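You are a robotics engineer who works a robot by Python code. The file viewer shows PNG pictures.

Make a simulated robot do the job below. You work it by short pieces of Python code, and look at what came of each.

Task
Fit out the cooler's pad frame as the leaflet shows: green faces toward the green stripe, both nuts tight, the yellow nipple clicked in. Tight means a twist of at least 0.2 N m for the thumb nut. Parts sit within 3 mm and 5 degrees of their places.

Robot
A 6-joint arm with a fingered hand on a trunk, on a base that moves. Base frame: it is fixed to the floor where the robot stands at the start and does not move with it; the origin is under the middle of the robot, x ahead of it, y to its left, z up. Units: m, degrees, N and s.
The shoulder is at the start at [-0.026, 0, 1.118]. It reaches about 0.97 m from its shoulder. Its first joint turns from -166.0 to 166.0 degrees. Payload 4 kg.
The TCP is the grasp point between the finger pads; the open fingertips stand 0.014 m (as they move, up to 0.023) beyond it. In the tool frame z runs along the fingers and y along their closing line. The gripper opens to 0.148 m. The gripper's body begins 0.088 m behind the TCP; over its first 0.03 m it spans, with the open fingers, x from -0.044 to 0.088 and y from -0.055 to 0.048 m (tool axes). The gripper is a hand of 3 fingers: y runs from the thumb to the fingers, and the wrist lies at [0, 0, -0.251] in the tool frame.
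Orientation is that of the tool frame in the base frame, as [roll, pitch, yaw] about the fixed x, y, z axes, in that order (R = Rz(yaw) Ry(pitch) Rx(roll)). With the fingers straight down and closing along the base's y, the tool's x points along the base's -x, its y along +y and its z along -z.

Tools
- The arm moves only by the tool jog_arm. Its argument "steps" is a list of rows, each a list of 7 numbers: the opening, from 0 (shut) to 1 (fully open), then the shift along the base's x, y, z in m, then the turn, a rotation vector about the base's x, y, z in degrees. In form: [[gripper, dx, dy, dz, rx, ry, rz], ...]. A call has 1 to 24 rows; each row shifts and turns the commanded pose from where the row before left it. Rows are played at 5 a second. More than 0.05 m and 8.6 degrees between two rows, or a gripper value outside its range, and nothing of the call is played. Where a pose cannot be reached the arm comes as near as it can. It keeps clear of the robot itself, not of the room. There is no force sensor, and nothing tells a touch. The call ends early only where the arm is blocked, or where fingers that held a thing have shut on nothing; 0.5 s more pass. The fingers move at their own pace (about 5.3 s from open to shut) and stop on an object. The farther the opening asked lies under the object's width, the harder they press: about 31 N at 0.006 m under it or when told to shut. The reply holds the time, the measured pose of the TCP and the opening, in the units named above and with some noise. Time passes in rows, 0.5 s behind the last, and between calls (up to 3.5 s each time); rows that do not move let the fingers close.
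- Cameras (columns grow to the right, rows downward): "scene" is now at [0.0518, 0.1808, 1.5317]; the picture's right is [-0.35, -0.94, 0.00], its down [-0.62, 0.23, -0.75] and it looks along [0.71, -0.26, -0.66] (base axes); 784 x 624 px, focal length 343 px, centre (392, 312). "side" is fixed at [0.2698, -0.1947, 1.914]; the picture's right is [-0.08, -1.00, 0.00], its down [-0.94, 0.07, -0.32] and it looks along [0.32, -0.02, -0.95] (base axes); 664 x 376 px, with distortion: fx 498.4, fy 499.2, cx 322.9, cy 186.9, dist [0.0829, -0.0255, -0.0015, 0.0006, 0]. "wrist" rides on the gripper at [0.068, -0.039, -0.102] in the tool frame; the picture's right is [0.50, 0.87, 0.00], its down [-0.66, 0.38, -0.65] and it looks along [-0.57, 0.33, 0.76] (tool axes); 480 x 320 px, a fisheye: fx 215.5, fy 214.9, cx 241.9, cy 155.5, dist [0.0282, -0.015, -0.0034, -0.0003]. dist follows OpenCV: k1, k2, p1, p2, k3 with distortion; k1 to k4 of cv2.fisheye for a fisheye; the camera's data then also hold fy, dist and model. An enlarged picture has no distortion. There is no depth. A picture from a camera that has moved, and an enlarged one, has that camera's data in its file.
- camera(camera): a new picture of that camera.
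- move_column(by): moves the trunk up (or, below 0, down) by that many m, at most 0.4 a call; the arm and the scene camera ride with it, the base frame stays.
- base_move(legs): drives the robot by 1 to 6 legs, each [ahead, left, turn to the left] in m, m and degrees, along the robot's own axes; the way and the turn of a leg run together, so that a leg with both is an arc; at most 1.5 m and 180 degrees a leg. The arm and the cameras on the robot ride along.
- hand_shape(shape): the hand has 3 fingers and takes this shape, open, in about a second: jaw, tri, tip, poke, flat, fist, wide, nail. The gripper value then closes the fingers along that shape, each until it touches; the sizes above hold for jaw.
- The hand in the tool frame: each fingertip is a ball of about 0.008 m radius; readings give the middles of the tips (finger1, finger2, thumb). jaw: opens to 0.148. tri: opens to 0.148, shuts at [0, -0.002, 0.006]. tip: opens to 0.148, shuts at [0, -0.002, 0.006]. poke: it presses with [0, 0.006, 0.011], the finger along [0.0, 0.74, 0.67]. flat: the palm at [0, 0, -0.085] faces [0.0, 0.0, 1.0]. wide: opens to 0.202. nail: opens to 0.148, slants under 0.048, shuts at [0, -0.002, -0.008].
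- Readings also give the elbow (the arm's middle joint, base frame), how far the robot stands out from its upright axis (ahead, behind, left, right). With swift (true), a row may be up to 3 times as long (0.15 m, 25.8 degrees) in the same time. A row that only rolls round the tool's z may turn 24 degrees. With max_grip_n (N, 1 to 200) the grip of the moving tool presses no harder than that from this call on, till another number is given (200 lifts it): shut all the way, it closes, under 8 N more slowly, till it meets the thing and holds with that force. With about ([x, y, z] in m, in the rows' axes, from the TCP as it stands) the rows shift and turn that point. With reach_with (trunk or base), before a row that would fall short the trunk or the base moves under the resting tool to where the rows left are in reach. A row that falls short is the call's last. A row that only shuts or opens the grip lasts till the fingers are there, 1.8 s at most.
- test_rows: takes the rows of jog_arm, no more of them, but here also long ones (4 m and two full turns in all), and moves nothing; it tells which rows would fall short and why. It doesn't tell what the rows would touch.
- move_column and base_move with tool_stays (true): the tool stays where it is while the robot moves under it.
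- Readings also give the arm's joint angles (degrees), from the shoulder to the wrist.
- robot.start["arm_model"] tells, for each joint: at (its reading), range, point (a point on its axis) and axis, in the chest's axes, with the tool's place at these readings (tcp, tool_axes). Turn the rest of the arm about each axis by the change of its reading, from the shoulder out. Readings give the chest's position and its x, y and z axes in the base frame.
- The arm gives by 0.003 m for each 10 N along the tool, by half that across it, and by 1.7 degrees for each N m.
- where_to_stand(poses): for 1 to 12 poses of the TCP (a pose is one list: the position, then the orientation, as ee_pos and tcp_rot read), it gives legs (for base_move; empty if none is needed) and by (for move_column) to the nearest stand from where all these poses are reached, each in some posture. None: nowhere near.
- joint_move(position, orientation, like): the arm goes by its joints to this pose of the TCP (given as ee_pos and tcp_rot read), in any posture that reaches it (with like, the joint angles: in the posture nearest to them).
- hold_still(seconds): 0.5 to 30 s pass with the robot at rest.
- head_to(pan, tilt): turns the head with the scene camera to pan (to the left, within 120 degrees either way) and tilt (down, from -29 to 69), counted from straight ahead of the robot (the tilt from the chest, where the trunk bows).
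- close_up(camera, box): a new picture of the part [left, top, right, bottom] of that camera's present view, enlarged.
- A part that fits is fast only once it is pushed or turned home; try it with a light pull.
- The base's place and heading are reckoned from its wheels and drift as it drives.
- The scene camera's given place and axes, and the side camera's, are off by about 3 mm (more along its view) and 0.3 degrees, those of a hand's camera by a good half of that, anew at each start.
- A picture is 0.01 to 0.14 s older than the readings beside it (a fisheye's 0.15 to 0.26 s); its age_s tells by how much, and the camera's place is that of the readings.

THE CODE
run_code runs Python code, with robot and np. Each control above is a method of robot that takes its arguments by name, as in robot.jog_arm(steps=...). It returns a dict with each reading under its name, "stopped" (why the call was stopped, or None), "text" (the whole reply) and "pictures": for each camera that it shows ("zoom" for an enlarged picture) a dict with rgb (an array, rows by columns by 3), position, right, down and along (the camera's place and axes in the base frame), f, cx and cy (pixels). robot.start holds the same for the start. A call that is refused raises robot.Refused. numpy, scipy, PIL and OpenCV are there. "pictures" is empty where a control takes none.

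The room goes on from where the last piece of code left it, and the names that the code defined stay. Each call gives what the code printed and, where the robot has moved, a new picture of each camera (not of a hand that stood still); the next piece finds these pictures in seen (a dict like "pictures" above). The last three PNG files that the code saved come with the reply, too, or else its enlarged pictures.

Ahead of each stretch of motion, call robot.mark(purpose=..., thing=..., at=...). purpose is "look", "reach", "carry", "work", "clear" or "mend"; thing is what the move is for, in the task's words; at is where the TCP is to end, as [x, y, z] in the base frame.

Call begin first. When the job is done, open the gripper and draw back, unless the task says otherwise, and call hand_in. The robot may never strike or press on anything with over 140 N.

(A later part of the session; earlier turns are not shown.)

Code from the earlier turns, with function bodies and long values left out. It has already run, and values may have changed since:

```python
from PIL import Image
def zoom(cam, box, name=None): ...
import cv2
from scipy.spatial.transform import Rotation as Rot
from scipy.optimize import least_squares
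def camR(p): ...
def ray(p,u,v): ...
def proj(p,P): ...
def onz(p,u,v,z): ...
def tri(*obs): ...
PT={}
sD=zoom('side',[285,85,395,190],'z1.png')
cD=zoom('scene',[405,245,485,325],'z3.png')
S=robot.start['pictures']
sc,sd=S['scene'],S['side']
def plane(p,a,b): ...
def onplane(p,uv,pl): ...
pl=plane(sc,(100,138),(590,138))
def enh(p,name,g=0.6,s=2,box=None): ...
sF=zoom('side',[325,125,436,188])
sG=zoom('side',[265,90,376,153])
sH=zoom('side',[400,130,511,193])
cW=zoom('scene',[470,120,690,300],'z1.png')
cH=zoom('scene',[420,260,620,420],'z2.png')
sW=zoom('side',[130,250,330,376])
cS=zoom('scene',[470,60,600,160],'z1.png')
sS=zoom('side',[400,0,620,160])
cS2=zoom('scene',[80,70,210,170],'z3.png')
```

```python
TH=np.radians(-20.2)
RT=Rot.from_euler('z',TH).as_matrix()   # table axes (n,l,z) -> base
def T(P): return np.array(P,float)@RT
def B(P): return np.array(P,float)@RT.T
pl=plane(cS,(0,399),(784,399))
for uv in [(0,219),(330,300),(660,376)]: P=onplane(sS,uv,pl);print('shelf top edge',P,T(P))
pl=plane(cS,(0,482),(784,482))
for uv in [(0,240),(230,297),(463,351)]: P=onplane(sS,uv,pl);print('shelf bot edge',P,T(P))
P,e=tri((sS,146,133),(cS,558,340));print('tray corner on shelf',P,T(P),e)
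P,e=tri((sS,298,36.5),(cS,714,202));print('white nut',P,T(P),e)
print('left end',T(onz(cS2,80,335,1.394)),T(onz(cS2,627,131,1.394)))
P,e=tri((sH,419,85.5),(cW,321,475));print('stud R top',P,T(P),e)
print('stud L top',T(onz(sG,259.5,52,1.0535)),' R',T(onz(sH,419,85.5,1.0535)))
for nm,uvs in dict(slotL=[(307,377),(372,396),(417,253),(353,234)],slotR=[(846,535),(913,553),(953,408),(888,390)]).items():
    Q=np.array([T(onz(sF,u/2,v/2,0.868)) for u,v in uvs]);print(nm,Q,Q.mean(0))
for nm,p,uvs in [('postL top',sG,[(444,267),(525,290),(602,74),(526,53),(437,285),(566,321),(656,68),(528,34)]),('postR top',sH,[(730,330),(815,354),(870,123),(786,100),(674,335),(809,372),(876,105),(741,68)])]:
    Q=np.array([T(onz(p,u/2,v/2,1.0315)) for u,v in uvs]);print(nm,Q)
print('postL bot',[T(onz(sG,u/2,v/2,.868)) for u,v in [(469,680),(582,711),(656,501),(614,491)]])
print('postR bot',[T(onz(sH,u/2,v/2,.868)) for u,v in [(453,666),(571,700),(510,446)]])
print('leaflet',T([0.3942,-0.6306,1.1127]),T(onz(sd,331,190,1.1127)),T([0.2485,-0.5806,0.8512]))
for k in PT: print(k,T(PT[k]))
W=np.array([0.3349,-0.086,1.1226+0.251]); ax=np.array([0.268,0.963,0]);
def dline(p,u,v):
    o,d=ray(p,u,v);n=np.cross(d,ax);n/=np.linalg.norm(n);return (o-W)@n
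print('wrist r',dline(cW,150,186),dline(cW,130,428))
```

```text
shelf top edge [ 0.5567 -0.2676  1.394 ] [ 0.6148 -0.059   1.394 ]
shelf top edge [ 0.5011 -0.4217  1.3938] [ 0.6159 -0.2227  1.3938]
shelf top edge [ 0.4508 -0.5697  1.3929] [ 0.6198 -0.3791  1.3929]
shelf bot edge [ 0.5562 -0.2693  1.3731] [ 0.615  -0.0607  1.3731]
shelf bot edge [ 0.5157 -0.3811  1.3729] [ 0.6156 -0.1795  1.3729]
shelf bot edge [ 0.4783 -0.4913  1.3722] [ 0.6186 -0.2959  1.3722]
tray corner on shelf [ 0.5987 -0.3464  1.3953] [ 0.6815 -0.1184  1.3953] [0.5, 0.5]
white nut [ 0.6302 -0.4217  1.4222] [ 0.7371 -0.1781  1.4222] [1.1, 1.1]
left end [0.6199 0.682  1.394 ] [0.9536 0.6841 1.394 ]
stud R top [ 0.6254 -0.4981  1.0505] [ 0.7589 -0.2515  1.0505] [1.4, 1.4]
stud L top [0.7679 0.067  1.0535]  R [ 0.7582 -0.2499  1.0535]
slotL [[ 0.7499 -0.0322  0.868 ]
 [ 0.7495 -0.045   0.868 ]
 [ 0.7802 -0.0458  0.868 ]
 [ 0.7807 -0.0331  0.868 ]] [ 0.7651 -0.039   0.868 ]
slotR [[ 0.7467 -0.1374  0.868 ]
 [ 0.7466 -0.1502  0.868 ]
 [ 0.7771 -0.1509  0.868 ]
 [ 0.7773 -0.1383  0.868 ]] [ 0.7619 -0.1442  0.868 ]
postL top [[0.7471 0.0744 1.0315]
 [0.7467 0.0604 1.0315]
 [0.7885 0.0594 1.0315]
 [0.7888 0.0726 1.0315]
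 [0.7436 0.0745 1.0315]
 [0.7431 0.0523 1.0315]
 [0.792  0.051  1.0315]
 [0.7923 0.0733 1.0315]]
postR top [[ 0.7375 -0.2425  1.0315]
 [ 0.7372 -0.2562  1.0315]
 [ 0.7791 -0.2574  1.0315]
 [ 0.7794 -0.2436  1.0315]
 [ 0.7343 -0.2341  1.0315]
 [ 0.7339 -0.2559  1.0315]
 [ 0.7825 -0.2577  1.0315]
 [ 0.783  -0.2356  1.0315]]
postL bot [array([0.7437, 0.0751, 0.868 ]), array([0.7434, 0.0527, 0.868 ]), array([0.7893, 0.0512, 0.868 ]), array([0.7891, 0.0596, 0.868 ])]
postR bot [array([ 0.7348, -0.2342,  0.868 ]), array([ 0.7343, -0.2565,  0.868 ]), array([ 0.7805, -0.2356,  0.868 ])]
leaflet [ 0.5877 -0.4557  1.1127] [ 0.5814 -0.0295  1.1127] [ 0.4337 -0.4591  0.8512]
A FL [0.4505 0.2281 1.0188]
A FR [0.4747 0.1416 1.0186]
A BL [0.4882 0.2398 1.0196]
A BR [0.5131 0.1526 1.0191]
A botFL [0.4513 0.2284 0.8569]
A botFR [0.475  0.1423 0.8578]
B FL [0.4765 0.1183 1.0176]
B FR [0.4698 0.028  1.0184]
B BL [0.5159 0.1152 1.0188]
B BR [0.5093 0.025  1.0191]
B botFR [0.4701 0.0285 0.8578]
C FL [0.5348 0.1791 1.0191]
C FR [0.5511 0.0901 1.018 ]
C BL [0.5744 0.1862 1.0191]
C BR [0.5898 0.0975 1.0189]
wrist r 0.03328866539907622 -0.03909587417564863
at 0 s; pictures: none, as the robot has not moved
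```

```python
print('purple',T(onz(sc,330,492,0.0)),T(onz(sc,432,492,0.0)),'pedal',T(onz(sc,486,489,0.02)),'bin',T(onz(sc,480,478,0.0)))
print('table',T(onz(sc,248,424,0.85)),T(onz(sc,698,420,0.85)),T(onz(sc,296,280,0.85)))
print('blue table',T(onz(sc,190,518,0.75)),T(onz(sc,140,620,0.75)),'leg',T(onz(sc,228,590,0.0)))
print('right wall',T(onz(sc,655,430,0.0)),T(onz(sc,730,540,0.0)))
print('base bit',onz(sc,500,610,0.3),onz(sc,500,610,0.2))
def Rrpy(r): return Rot.from_euler('xyz',r,degrees=True).as_matrix()
s=robot.start; R0=Rrpy(s['tcp_rot']); P0=np.array(s['ee_pos'])
a=np.radians(30); er=np.array([np.cos(a),np.sin(a),0]); et=np.array([-np.sin(a),np.cos(a),0])
a2=np.radians(150); er2=np.array([np.cos(a2),np.sin(a2),0]); et2=np.array([-np.sin(a2),np.cos(a2),0])
for uv in [(126,246),(94,289),(91,310)]:
    for off in (-0.009,):
        Q=(onplane(cH,uv,(P0+R0@et2*off,R0@et2))-P0)@R0; print('f2',uv,Q@er2,Q[2])
w=S['wrist']
for uv in [(394,135),(379,87)]:
    for off in (0.009,-0.009):
        Q=(onplane(w,uv,(P0+R0@et*off,R0@et))-P0)@R0; print('f1',uv,off,Q@er,Q[2])
def pose(n,l,z,yaw): 
    return list(B([n,l,z]))+[180,0,yaw]
print(robot.where_to_stand(poses=[pose(.52,.385,1.02,70),pose(.75,-.039,1.02,70),pose(.758,-.25,1.066,70),pose(.44,.385,.875,70),pose(.768,.067,1.066,70)])['text'])
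wz=zoom('wrist',[0,0,480,320]); 
wz=zoom('wrist',[290,40,470,310],'z1.png')
```

```text
purple [0.5817 0.4502 0.    ] [0.5812 0.0171 0.    ] pedal [ 0.5852 -0.2095  0.02  ] bin [ 0.6392 -0.1981 -0.    ]
table [0.3937 0.5044 0.85  ] [ 0.4025 -0.4937  0.85  ] [0.9349 0.5124 0.85  ]
blue table [0.2397 0.6025 0.75  ] [0.0826 0.6183 0.75  ] leg [0.254  0.7652 0.    ]
right wall [ 0.8673 -1.0965  0.    ] [ 0.4041 -1.1172  0.    ]
base bit [ 0.1105 -0.1562  0.3   ] [ 0.1152 -0.1835  0.2   ]
f2 (126, 246) 0.06824330646166435 -0.04240090098428477
f2 (94, 289) 0.07987779717562246 -0.010753486006558132
f2 (91, 310) 0.07993047815404192 0.0019154055122377678
f1 (394, 135) 0.009 0.07662013356562711 -0.034479392783886904
f1 (394, 135) -0.009 0.06781056490001584 -0.05088086440736477
f1 (379, 87) 0.009 0.09110780380945058 0.005678569568529845
f1 (379, 87) -0.009 0.07882948554271671 -0.02033783071825252
legs: [[0.225, -0.15, 0.0]]
by: 0.0
at 0 s; pictures: scene, wrist, side, z1.png
```

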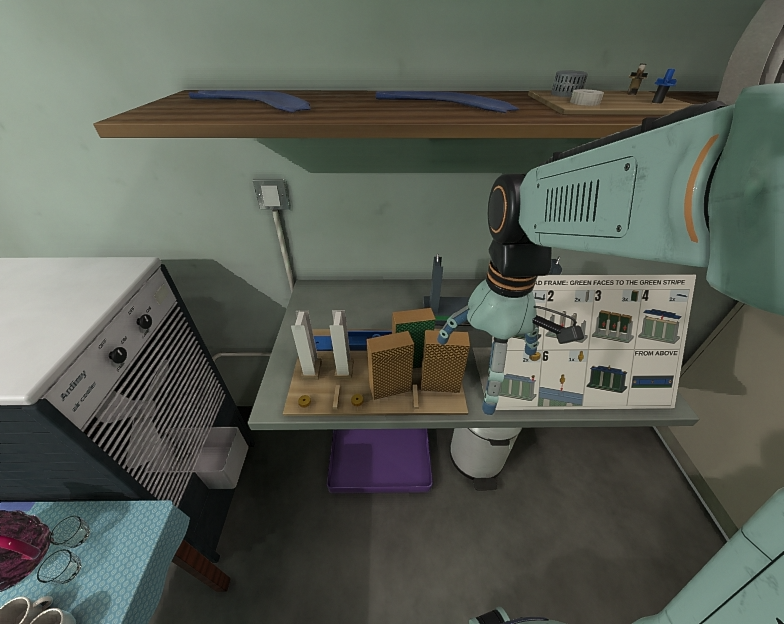

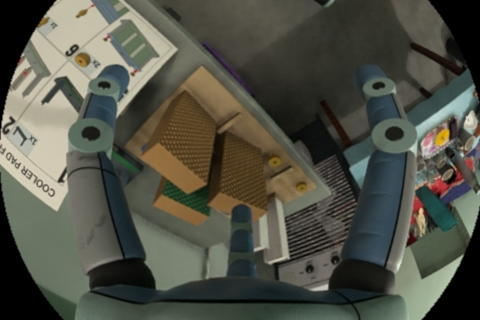

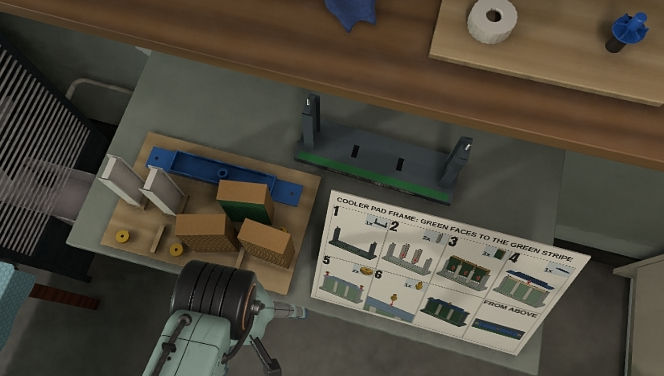

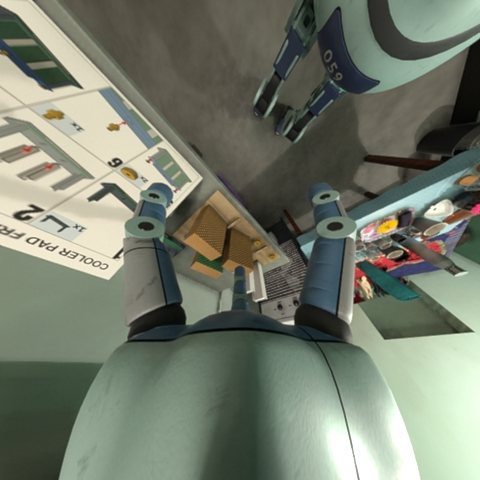

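```python
print({a:(b if a!='rgb' else b.shape) for a,b in wz.items()})
for uv in [(322,70),(345,90),(400,82),(316,10),(262,108),(295,135)]:
    o,d=ray(wz,*uv); print(uv,d,[ (o+d*(z-o[2])/d[2]).round(3) for z in (0.95,0.8,0.65,0.03)])
AM=robot.start['arm_model']
IDX=[0,1,3,4,5,6]
def fk_chest(q7):
    R=np.eye(3);t=np.zeros(3);pts=[];axs=[]
    for i in range(7):
        p=np.array(AM['point'][i]);a=np.array(AM['axis'][i])
        pts.append(R@p+t);axs.append(R@a)
        if np.linalg.norm(a)<.5: continue
        Ri=Rot.from_rotvec(a/np.linalg.norm(a)*np.radians(q7[i]-AM['at'][i])).as_matrix()
        t=R@(p-Ri@p)+t;R=R@Ri
    return R@np.array(AM['tcp'])+t, R@np.array(AM['tool_axes']).T, np.array(pts), np.array(axs)
def fk(q7,chest):
    cp,cR=chest;P,R,pts,axs=fk_chest(q7)
    return cR@P+cp,cR@R,pts@cR.T+cp,axs@cR.T
def chest_of(r): return np.array(r['chest position']),np.array(r['chest axes']).T
P,R,pts,axs=fk(s['joint angles'],chest_of(s));print(P,R,pts)
print(robot.test_rows(steps=[[1,0.3,-0.2,-0.1,0,0,-110]])['text'])
print(robot.test_rows(steps=[[1,0.2,0.0,-0.7,0,0,0]])['text'])
print(robot.test_rows(steps=[[1,0.42,0.0,-0.5,0,0,0]])['text'])
print(robot.test_rows(steps=[[1,0.5,0.0,-0.5,0,0,0]])['text'])
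```

```text
{'position': array([ 0.2675, -0.1234,  1.2257]), 'right': array([-0.5011,  0.8655, -0.0003]), 'down': array([0.6551, 0.3795, 0.6532]), 'along': array([ 0.5655,  0.3271, -0.7572]), 'f': 111.9, 'cx': 239.8, 'cy': 239.8, 'age_s': 0.187, 'rgb': (480, 480, 3)}
(322, 70) [-0.4065  0.1974 -0.8921] [array([ 0.142, -0.062,  0.95 ]), array([ 0.074, -0.029,  0.8  ]), array([0.005, 0.004, 0.65 ]), array([-0.277,  0.141,  0.03 ])]
(345, 90) [-0.4082  0.33   -0.8512] [array([ 0.135, -0.017,  0.95 ]), array([0.063, 0.042, 0.8  ]), array([-0.009,  0.1  ,  0.65 ]), array([-0.306,  0.34 ,  0.03 ])]
(400, 82) [-0.4793  0.4593 -0.7479] [array([0.091, 0.046, 0.95 ]), array([-0.005,  0.138,  0.8  ]), array([-0.101,  0.23 ,  0.65 ]), array([-0.499,  0.611,  0.03 ])]
(316, 10) [-0.4704  0.0575 -0.8806] [array([ 0.12 , -0.105,  0.95 ]), array([ 0.04 , -0.096,  0.8  ]), array([-0.04 , -0.086,  0.65 ]), array([-0.371, -0.045,  0.03 ])]
(262, 108) [-0.1962  0.0332 -0.98  ] [array([ 0.212, -0.114,  0.95 ]), array([ 0.182, -0.109,  0.8  ]), array([ 0.152, -0.104,  0.65 ]), array([ 0.028, -0.083,  0.03 ])]
(295, 135) [-0.2028  0.2737 -0.9402] [array([ 0.208, -0.043,  0.95 ]), array([0.176, 0.001, 0.8  ]), array([0.143, 0.044, 0.65 ]), array([0.01 , 0.225, 0.03 ])]
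[ 0.335  -0.0856  1.1229] [[-1.     -0.0012 -0.0002]
 [-0.0012  1.     -0.0008]
 [ 0.0002 -0.0008 -1.    ]] [[-0.0495 -0.0008  0.9522]
 [-0.0263 -0.0008  1.118 ]
 [-0.0236  0.0026  1.2302]
 [ 0.0196  0.0009  1.4916]
 [ 0.1318 -0.0288  1.477 ]
 [ 0.3351 -0.0854  1.3736]
 [ 0.3351 -0.0855  1.3037]]
would fall short: row 1 (row 1: the arm is stretched; short by 0.014 m and 4.0 degrees; no clear posture reaches the last pose from here; it does with the base 0.1 m ahead and 0.0 to the left; it does with the tool turned by [-5.0, -14.0, 0.0] degrees about the base axes; with reach_with the robot looks for a place from which the rows are in reach)
fingertips at the last pose, as now bent (base frame): [[0.698, -0.232, 1.017], [0.649, -0.365, 1.017], [0.558, -0.257, 1.017]]
every row is in reach
fingertips at the last pose, as now bent (base frame): [[0.464, -0.044, 0.417], [0.606, -0.044, 0.417], [0.535, -0.167, 0.417]]
would fall short: row 1 (row 1: the arm is stretched; short by 0.121 m and 0.0 degrees; no clear posture reaches the last pose from here; it does with the base 0.2 m ahead and 0.0 to the left; with reach_with the robot looks for a place from which the rows are in reach)
fingertips at the last pose, as now bent (base frame): [[0.684, -0.044, 0.617], [0.826, -0.044, 0.617], [0.755, -0.167, 0.617]]
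would fall short: row 1 (row 1: the arm is stretched; short by 0.209 m and 0.0 degrees; no clear posture reaches the last pose from here; it does with the base 0.3 m ahead and 0.0 to the left; with reach_with the robot looks for a place from which the rows are in reach)
fingertips at the last pose, as now bent (base frame): [[0.764, -0.044, 0.617], [0.906, -0.044, 0.617], [0.835, -0.167, 0.617]]
at 0 s; pictures: scene, wrist, side
```

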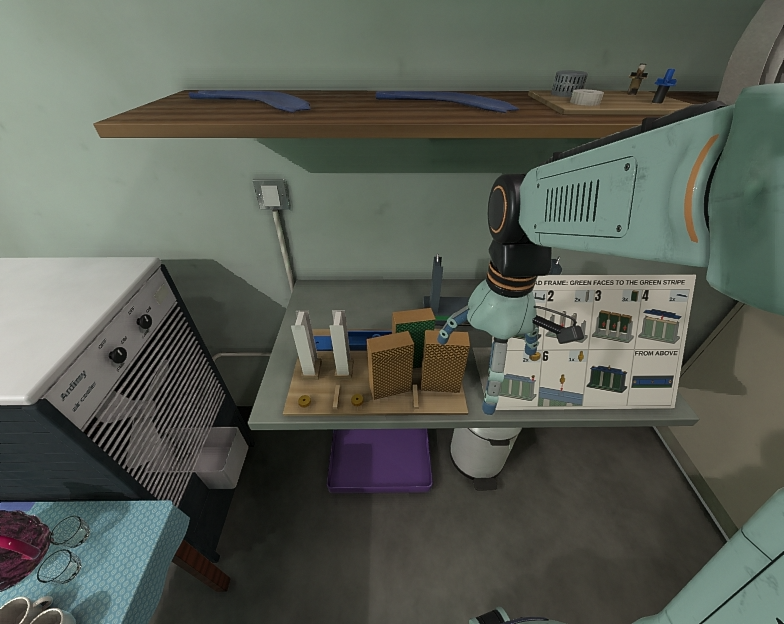

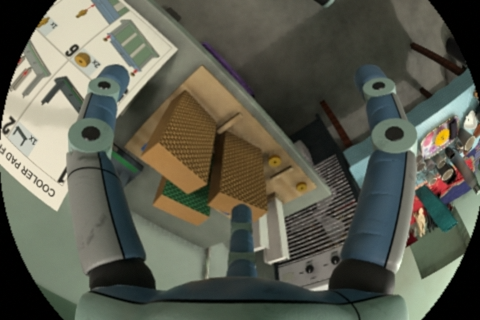

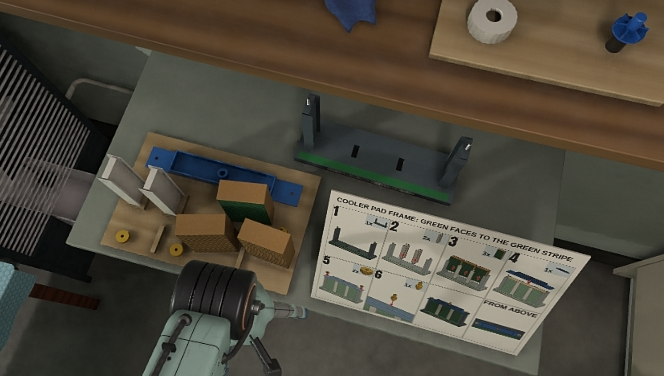

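```python
E=pts[3];W=pts[5];c=(E-W)/np.linalg.norm(E-W);ax=axs[3];up=np.cross(ax,c);up*=np.sign(up[2])
for nm,uv in [('top',(250,160)),('top',(400,117)),('top',(600,47)),('top',(745,0)),('cable',(400,85)),('cable',(600,15)),('clip',(300,111)),('bot',(255,437)),('bot',(500,470)),('bot',(784,505))]:
    print(nm,[ ((lambda Q:(round(Q@c,3),round(Q@up,3)))(onplane(cW,uv,(W+ax*off,ax))-W)) for off in (0.0,0.015,0.03)])
for nm,uv in [('elbow top',(760,85)),('elbow bot',(770,315)),('top',(715,102))]:
    print(nm,[ ((lambda Q:(round(Q@c,3),round(Q@up,3)))(onplane(sc,uv,(W+ax*off,ax))-W)) for off in (0.0,0.015,0.03)])
print(proj(sc,pts))
im=sc['rgb'].copy()
for u,v in proj(sc,[pts[4],pts[5],pts[6],P0]+[P0+R0@np.array(t) for t in s['fingertips']]): cv2.circle(im,(int(u),int(v)),2,(255,0,0),-1)
im=cH['rgb'].copy()
for u,v in proj(cH,[pts[6],P0]+[P0+R0@np.array(t) for t in s['fingertips']]): cv2.circle(im,(int(u),int(v)),3,(255,0,0),-1)
Image.fromarray(im).save('z1.png')
im=cW['rgb'].copy()
for u,v in proj(cW,[W,W+ax*.04,W+c*.1,W+c*.2,pts[4]]): cv2.circle(im,(int(u),int(v)),3,(255,0,0),-1)
Image.fromarray(im).save('z2.png')
cL=zoom('scene',[530,285,640,405],'z3.png')
```

```text
top [(np.float64(0.011), np.float64(0.04)), (np.float64(0.041), np.float64(0.039)), (np.float64(0.072), np.float64(0.039))]
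top [(np.float64(0.083), np.float64(0.046)), (np.float64(0.107), np.float64(0.046)), (np.float64(0.132), np.float64(0.045))]
top [(np.float64(0.143), np.float64(0.054)), (np.float64(0.163), np.float64(0.053)), (np.float64(0.182), np.float64(0.052))]
top [(np.float64(0.173), np.float64(0.058)), (np.float64(0.19), np.float64(0.056)), (np.float64(0.207), np.float64(0.055))]
cable [(np.float64(0.081), np.float64(0.053)), (np.float64(0.106), np.float64(0.052)), (np.float64(0.13), np.float64(0.051))]
cable [(np.float64(0.142), np.float64(0.06)), (np.float64(0.161), np.float64(0.058)), (np.float64(0.181), np.float64(0.056))]
clip [(np.float64(0.037), np.float64(0.051)), (np.float64(0.065), np.float64(0.05)), (np.float64(0.093), np.float64(0.049))]
bot [(np.float64(0.029), np.float64(-0.039)), (np.float64(0.058), np.float64(-0.032)), (np.float64(0.086), np.float64(-0.026))]
bot [(np.float64(0.136), np.float64(-0.027)), (np.float64(0.156), np.float64(-0.021)), (np.float64(0.176), np.float64(-0.016))]
bot [(np.float64(0.202), np.float64(-0.018)), (np.float64(0.217), np.float64(-0.014)), (np.float64(0.231), np.float64(-0.009))]
elbow top [(np.float64(0.211), np.float64(0.066)), (np.float64(0.225), np.float64(0.064)), (np.float64(0.239), np.float64(0.062))]
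elbow bot [(np.float64(0.245), np.float64(-0.031)), (np.float64(0.256), np.float64(-0.026)), (np.float64(0.267), np.float64(-0.02))]
top [(np.float64(0.191), np.float64(0.063)), (np.float64(0.207), np.float64(0.061)), (np.float64(0.222), np.float64(0.059))]
[[ 589.5458  752.5734]
 [ 648.3528  725.982 ]
 [ 738.3916  730.0467]
 [1610.6479  374.1167]
 [ 785.0341  182.4619]
 [ 530.9762  205.8061]
 [ 515.8118  260.512 ]]
at 0 s; pictures: z1.png, z2.png, z3.png
```

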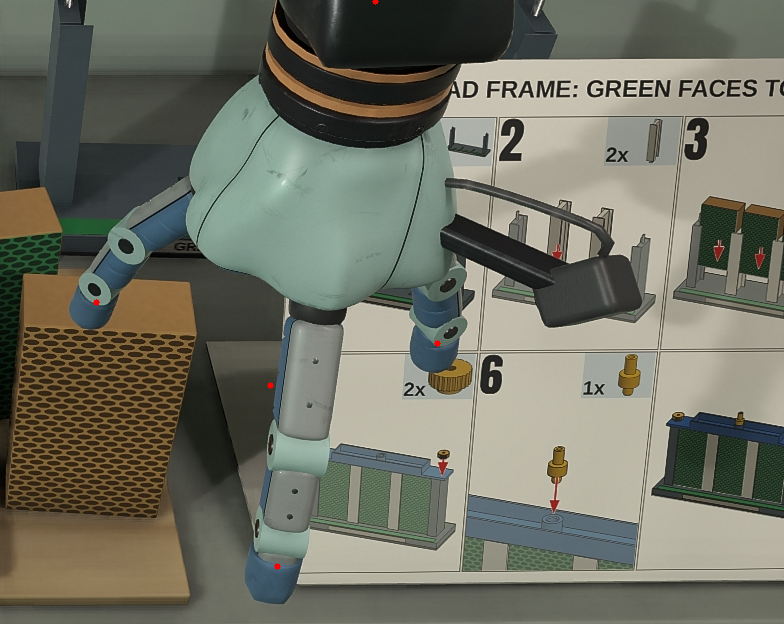

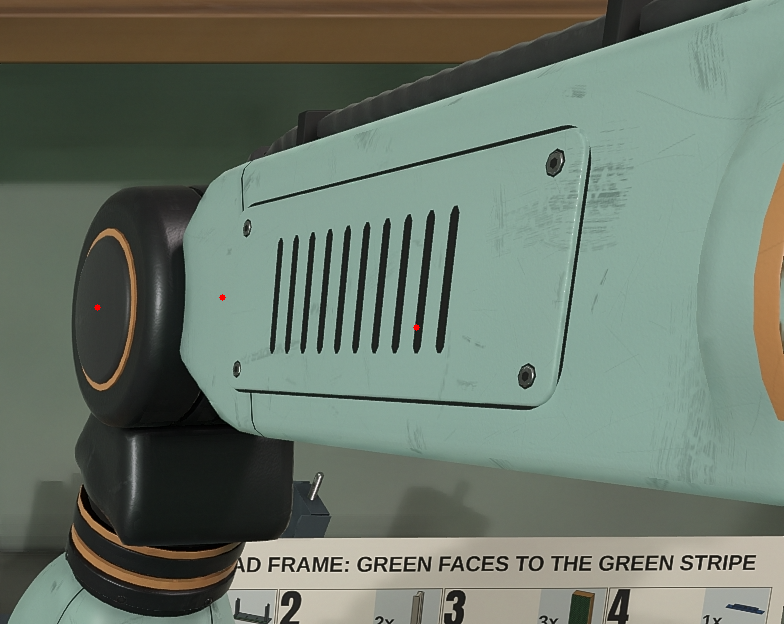

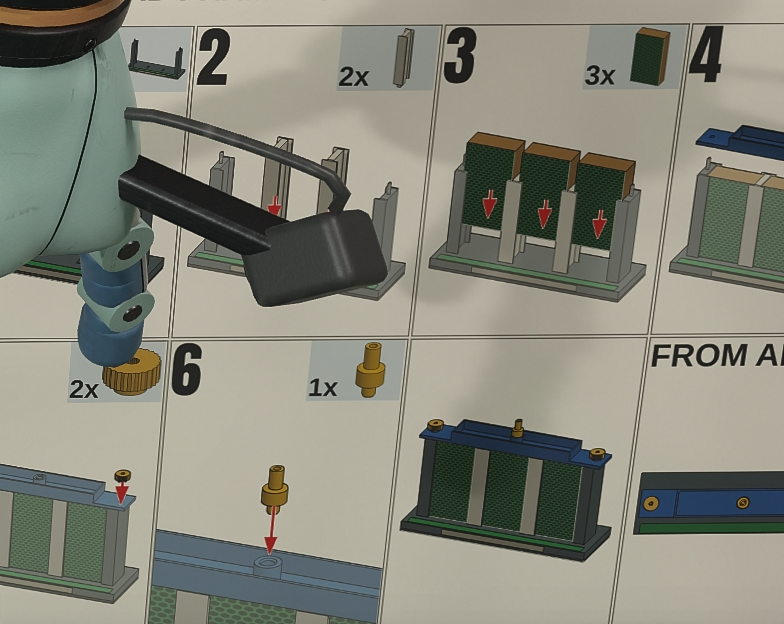

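```python
robot.mark(purpose='reach',thing='divider',at=[0.594,0.106,1.02])
r=robot.move_column(by=-0.15,tool_stays=True); print(r['text'])
print(fk(r['joint angles'],chest_of(r))[2])
```

```text
time: 2.8
ee_pos: [0.3336, -0.084, 1.1234]
tcp_rot: [180.0, -0.1, 180.0]
grip_width: 0.1481
shape: jaw
fingertips: [[0.0712, 0.0407, 0.0061], [-0.0714, 0.0411, 0.0058], [0.0003, -0.0828, 0.0058]]
joint angles: [17.0, -12.4, 0.0, 92.0, 3.5, 88.9, -106.7]
elbow: [-0.0002, 0.0112, 1.3442]
trunk travel left (down, up): [-0.119, 0.198]
robot x, y, heading: [0.0013, -0.0002, -0.1]
stands out: [0.417, 0.317, 0.358, 0.26]
chest position: [-0.0641, 0.0003, 0.9753]
chest axes: [[0.9782, 0.0, -0.2079], [0.0, 1.0, 0.0], [0.2079, 0.0, 0.9782]]
head pan, tilt: [-20.3, 41.0]
[[-0.0696  0.0003  0.8052]
 [-0.0348  0.0003  0.9691]
 [-0.0345  0.0074  1.0811]
 [ 0.0025  0.013   1.3434]
 [ 0.1098 -0.0169  1.3792]
 [ 0.3348 -0.0845  1.3747]
 [ 0.3348 -0.0844  1.3048]]
at 3 s; pictures: scene, wrist, side
```

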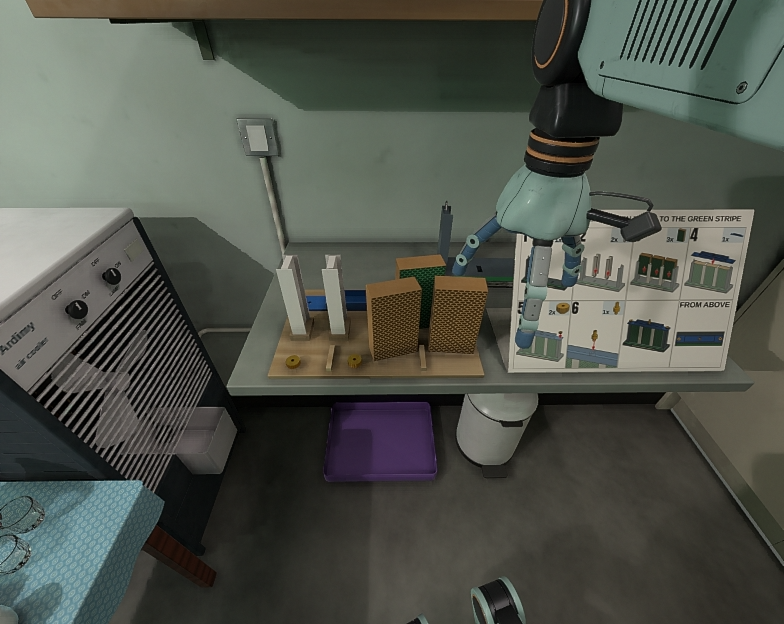

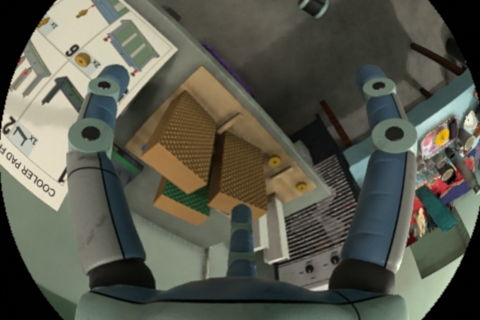

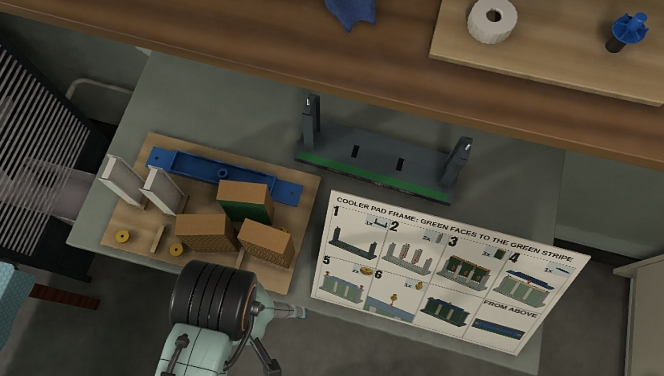

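```python
cur=r
wz2=zoom('wrist',[0,0,480,320]); enh(wz2,'z1.png',0.8,2)
cH2=zoom('scene',[440,150,680,360],'z2.png')
cAll=zoom('scene',[260,190,520,390],'z3.png')
print({a:(b if a!='rgb' else b.shape) for a,b in cH2.items()})
LIM=np.array(AM['range'])
def ik(P,R,chest,q0):
    q0=np.array(q0,float)
    def f(x):
        q=q0.copy();q[IDX]=x;p,r_,_,_=fk(q,chest)
        return np.r_[(p-P)*10,Rot.from_matrix(r_@R.T).as_rotvec()*2,(x-q0[IDX])*1e-5]
    s=least_squares(f,q0[IDX],method='lm');q=q0.copy();q[IDX]=s.x
    return q,np.linalg.norm(s.fun[:6])/10
def chest_at(n,l,hd=0,z=0.975):
    pitch=8+(1.122-z)/0.147*4; x=-0.0573-(1.122-z)/0.147*0.008
    Rz=RT@Rot.from_euler('z',hd,degrees=True).as_matrix()
    return B([n,l,0])+Rz@np.array([x,0,z]), Rz@Rot.from_euler('y',pitch,degrees=True).as_matrix()
def Rz(a): return Rot.from_euler('z',a,degrees=True).as_matrix()
def Rx(a): return Rot.from_euler('x',a,degrees=True).as_matrix()
def Ry(a): return Rot.from_euler('y',a,degrees=True).as_matrix()
RD=np.array([[0,1,0],[1,0,0],[0,0,-1.]])  # table axes: hand down, thumb near (tool y=+n)
```

```text
{'position': array([0.0679, 0.1808, 1.3817]), 'right': array([-0.3463, -0.9381,  0.    ]), 'down': array([-0.616 ,  0.2274, -0.7542]), 'along': array([ 0.7075, -0.2612, -0.6567]), 'f': 1018.1, 'cx': -107.2, 'cy': 481.4, 'age_s': 0.025, 'rgb': (624, 784, 3)}
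at 3 s; pictures: z1.png, z2.png, z3.png
```

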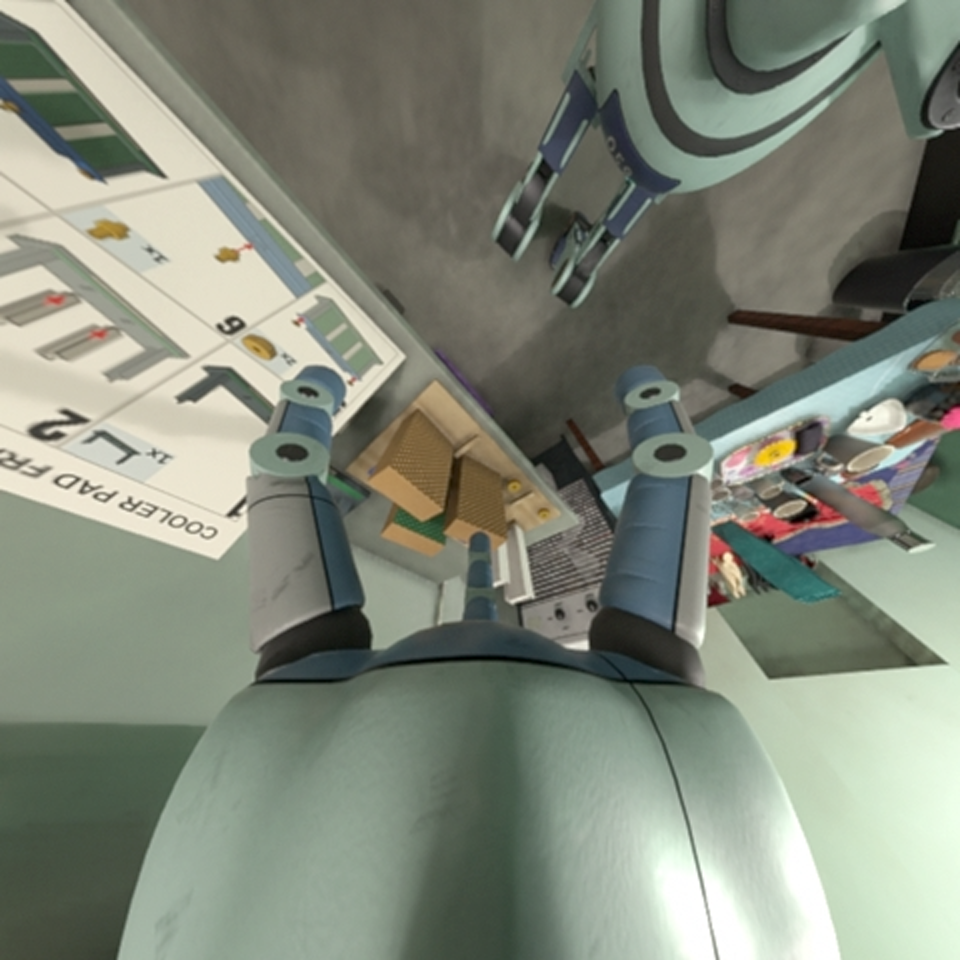

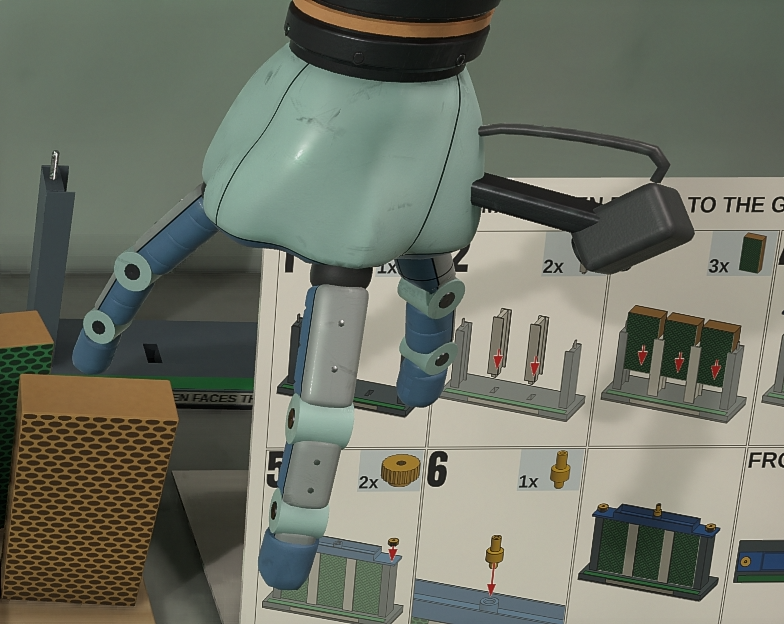

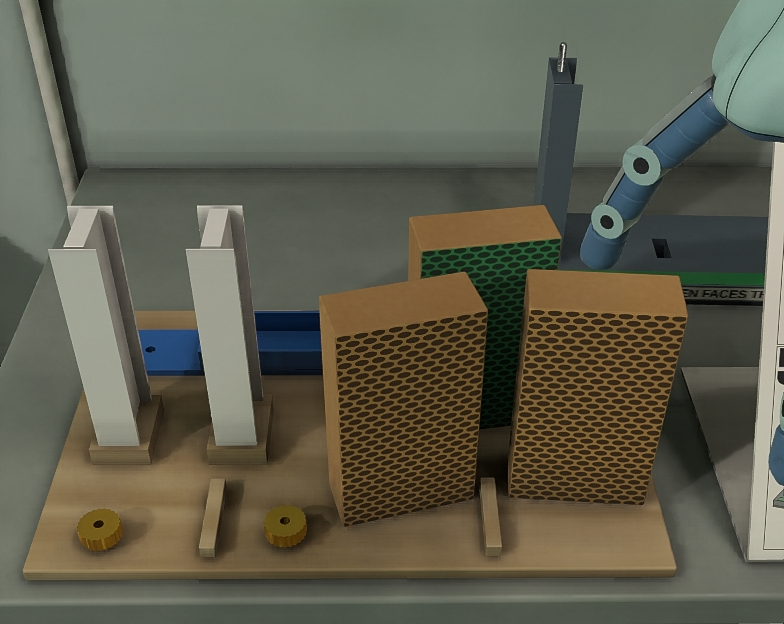

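```python
for uv in [(620,158),(662,120),(730,62)]: print(onplane(wz2,(uv[0]/2,uv[1]/2),(np.zeros(3),np.array([0,1.,0]))))
print('knee',tri((wz2,255,122),(seen['scene'],497,590)))
def dbox(P,lo,hi):
    P=np.atleast_2d(P);d=np.maximum(np.array(lo)-P,P-np.array(hi));return np.linalg.norm(np.maximum(d,0),axis=1)+np.minimum(d.max(1),0)
def dshelf(P): return dbox(P,[0.613,-0.7,1.371],[0.96,0.69,1.396])
def dleaf(P):
    P=np.atleast_2d(P)-np.array([0.434,0,0.851]);u=np.array([0.5,0,0.866]);v=np.array([-0.866,0,0.5])
    return dbox(np.c_[P@u,P[:,1],P@v],[0,-0.462,-0.008],[0.306,-0.026,0.004])
def armclear(q,ch,toT=None):
    toT=toT or T
    P,R,pts,axs=fk(q,ch);W=pts[5];a5=axs[4];a6=axs[5];u=np.cross(a5,a6)
    S_=[W+a6*e+0.037*(np.cos(t)*a5+np.sin(t)*u) for e in(-.04,.04) for t in np.linspace(0,2*np.pi,24)]
    S_+=[W-a5*s_+a6*e+u*h for s_ in np.linspace(.03,.36,34) for e,h in[(-.028,.037),(.028,.037),(-.028,-.037),(.028,-.037),(.037,.028),(.037,-.028),(-.037,.028),(-.037,-.028)]]
    C_=toT(np.array([W-a5*s_+u*.047+a6*.015 for s_ in np.linspace(.06,.3,20)]))
    S_=toT(np.array(S_));return round(dshelf(S_).min(),3),round(dshelf(C_).min(),3),round(dleaf(S_).min(),3)
def chk(name,Pt,Rt,ch,q0):
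    q,e=ik(B(Pt),RT@Rt,ch,q0);ok=((q>=LIM[:,0])&(q<=LIM[:,1])).all()
    print(f'{name:14s}',q[IDX].round(0),'ok' if ok and e<1e-3 else f'BAD {e:.3f}',armclear(q,ch));return q
for (bn,bl,bz) in [(0.265,-0.06,0.975),(0.265,-0.06,0.935)]:
    ch=chest_at(bn,bl,0,bz);print(bn,bl,bz);q0=[0,20,0,70,0,90,0]
    chk('d1',[.52,.385,1.02],RD,ch,q0);chk('slotL',[.75,-.039,1.045],RD,ch,q0);chk('slotR',[.75,-.144,1.045],RD,ch,q0)
    chk('studL',[.768,.067,1.07],RD,ch,q0);chk('studR',[.758,-.25,1.07],RD,ch,q0);chk('mid',[.763,-.09,1.072],RD,ch,q0)
    chk('nut2',[.443,.266,.872],RD,ch,q0);chk('nipple',[.55,.045,.89],RD,ch,q0)
    RR=Rx(57)@RD;RL=Rz(180)@RR
    chk('A',[.47,.205,.99],Rz(15.6)@RL,ch,[-60,20,0,70,30,90,-100]);chk('C',[.55,.15,.99],Rz(10)@RL,ch,[-60,20,0,70,30,90,-100]);chk('B',[.485,.085,.99],Rz(-4)@RL,ch,[-60,20,0,70,30,90,-100])
    chk('A up',[.47,.205,1.165],Rz(15.6)@RL,ch,[-60,20,0,70,30,90,-100])
    for z in (1.167,.997):
        chk('mid R',[.772,-.104,z],RR,ch,[30,40,0,50,-50,90,0]);chk('right R',[.77,-.209,z],RR,ch,[30,40,0,50,-50,90,0]);chk('left L',[.757,.026,z],RL,ch,[-30,40,0,50,50,90,-170])
```

```text
[ 0.0075 -0.      0.5848]
[0.0084 0.     0.7016]
[0.014  0.     0.8134]
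knee (array([ 0.1522, -0.1003,  0.3902]), [6.0, 6.0])
0.265 -0.06 0.975
d1             [-64.  18.  77. -11.  80.  65.] ok (np.float64(0.083), np.float64(0.136), np.float64(0.266))
slotL          [-3. 10. 76. -1. 83.  3.] ok (np.float64(0.02), np.float64(0.011), np.float64(0.161))
slotR          [ 11.  11.  74.   2.  83. -11.] ok (np.float64(0.021), np.float64(0.011), np.float64(0.159))
studL          [-16.  16.  62.  -3.  90.  15.] ok (np.float64(0.013), np.float64(0.003), np.float64(0.166))
studR          [ 23.  18.  59.   5.  91. -23.] ok (np.float64(0.013), np.float64(0.005), np.float64(0.161))
mid            [ 4. 12. 67.  1. 88. -4.] ok (np.float64(0.007), np.float64(-0.003), np.float64(0.173))
nut2           [-61.   5. 121. -14.  49.  70.] ok (np.float64(0.202), np.float64(0.238), np.float64(0.231))
nipple         [-21.  -9. 129.  -6.  49.  24.] ok (np.float64(0.166), np.float64(0.169), np.float64(0.034))
A              [ -72.   22.   99.  -37.  109. -113.] ok (np.float64(0.218), np.float64(0.275), np.float64(0.287))
C              [ -60.   19.   98.  -42.  106. -119.] ok (np.float64(0.173), np.float64(0.221), np.float64(0.243))
B              [ -57.   11.  111.  -32.  106. -108.] ok (np.float64(0.175), np.float64(0.218), np.float64(0.223))
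A up           [ -77.   15.   79.  -44.  132. -129.] BAD 0.000 (np.float64(0.165), np.float64(0.25), np.float64(0.302))
mid R          [ 29.  27.  49.  61. 115. -13.] BAD 0.000 (np.float64(0.014), np.float64(0.032), np.float64(0.125))
right R        [ 38.  47.  12.  72. 129.   1.] BAD 0.005 (np.float64(0.016), np.float64(0.06), np.float64(0.043))
left L         [ -34.   29.   46.  -61.  120. -165.] BAD 0.000 (np.float64(0.013), np.float64(0.058), np.float64(0.163))
mid R          [ 27.  29.  74.  54.  99. -35.] ok (np.float64(0.099), np.float64(0.108), np.float64(0.05))
right R        [ 36.  39.  57.  53. 110. -35.] ok (np.float64(0.129), np.float64(0.136), np.float64(0.028))
left L         [ -32.   30.   72.  -53.  103. -142.] ok (np.float64(0.104), np.float64(0.14), np.float64(0.139))
0.265 -0.06 0.935
d1             [-65.  17.  70. -12.  87.  65.] ok (np.float64(0.083), np.float64(0.14), np.float64(0.241))
slotL          [-3.  9. 68. -1. 90.  3.] ok (np.float64(0.037), np.float64(0.027), np.float64(0.142))
slotR          [ 11.  11.  66.   3.  90. -11.] ok (np.float64(0.038), np.float64(0.029), np.float64(0.14))
studL          [-16.  17.  52.  -4.  98.  15.] ok (np.float64(0.013), np.float64(0.012), np.float64(0.135))
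studR          [ 24.  20.  49.   5. 100. -22.] ok (np.float64(0.013), np.float64(0.014), np.float64(0.129))
mid            [ 4. 13. 58.  1. 96. -4.] ok (np.float64(0.011), np.float64(0.008), np.float64(0.148))
nut2           [-63.   1. 118. -14.  56.  70.] ok (np.float64(0.216), np.float64(0.25), np.float64(0.22))
nipple         [-21. -13. 125.  -6.  56.  24.] ok (np.float64(0.18), np.float64(0.181), np.float64(0.035))
A              [ -74.   19.   95.  -38.  115. -115.] BAD 0.000 (np.float64(0.231), np.float64(0.285), np.float64(0.263))
C              [ -61.   16.   95.  -43.  112. -122.] ok (np.float64(0.187), np.float64(0.233), np.float64(0.224))
B              [ -58.    8.  107.  -33.  113. -110.] ok (np.float64(0.19), np.float64(0.23), np.float64(0.209))
A up           [-78.  73. -48. 228. 137. 125.] BAD 0.000 (np.float64(0.159), np.float64(0.272), np.float64(0.303))
mid R          [ 30.  29.  35.  66. 120.  -3.] BAD 0.000 (np.float64(0.014), np.float64(0.046), np.float64(0.083))
right R        [ 40.  44.  12.  76. 128.   5.] BAD 0.020 (np.float64(0.025), np.float64(0.073), np.float64(0.03))
left L         [ -34.   32.   31.  -68.  125. -177.] BAD 0.000 (np.float64(0.014), np.float64(0.074), np.float64(0.128))
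mid R          [ 28.  26.  69.  55. 103. -31.] ok (np.float64(0.125), np.float64(0.134), np.float64(0.031))
right R        [ 37.  37.  51.  55. 115. -30.] ok (np.float64(0.157), np.float64(0.164), np.float64(0.005))
left L         [ -32.   28.   67.  -54.  107. -147.] ok (np.float64(0.13), np.float64(0.164), np.float64(0.119))
at 3 s; pictures: none, as the robot has not moved
```

```python
w1=zoom('wrist',[130,80,290,230]); enh(w1,'z1.png',0.9,2)
w2=zoom('wrist',[340,50,430,160]); enh(w2,'z2.png',0.9,2)
w3=zoom('wrist',[205,190,295,290]); enh(w3,'z3.png',0.9,2)
for p in (w1,w2,w3): print({a:(b if a!='rgb' else b.shape) for a,b in p.items()})
r=robot.camera(camera='wrist'); print(r.keys(), r['text'])
```

```text
{'position': array([ 0.2672, -0.1227,  1.2262]), 'right': array([-0.4993,  0.8665, -0.0017]), 'down': array([0.655 , 0.3787, 0.6539]), 'along': array([ 0.5672,  0.3253, -0.7566]), 'f': 578.7, 'cx': 343.2, 'cy': 241.4, 'age_s': 0.19, 'rgb': (480, 480, 3)}
{'position': array([ 0.2672, -0.1227,  1.2262]), 'right': array([-0.4993,  0.8665, -0.0017]), 'down': array([0.655 , 0.3787, 0.6539]), 'along': array([ 0.5672,  0.3253, -0.7566]), 'f': 567.2, 'cx': -276.2, 'cy': 444.5, 'age_s': 0.19, 'rgb': (480, 480, 3)}
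{'position': array([ 0.2672, -0.1227,  1.2262]), 'right': array([-0.4993,  0.8665, -0.0017]), 'down': array([0.655 , 0.3787, 0.6539]), 'along': array([ 0.5672,  0.3253, -0.7566]), 'f': 842.3, 'cx': 201.8, 'cy': -136.7, 'age_s': 0.19, 'rgb': (480, 480, 3)}
dict_keys(['stopped', 'text', 'taken', 'pictures']) taken
at 3 s; pictures: z1.png, z2.png, z3.png
```

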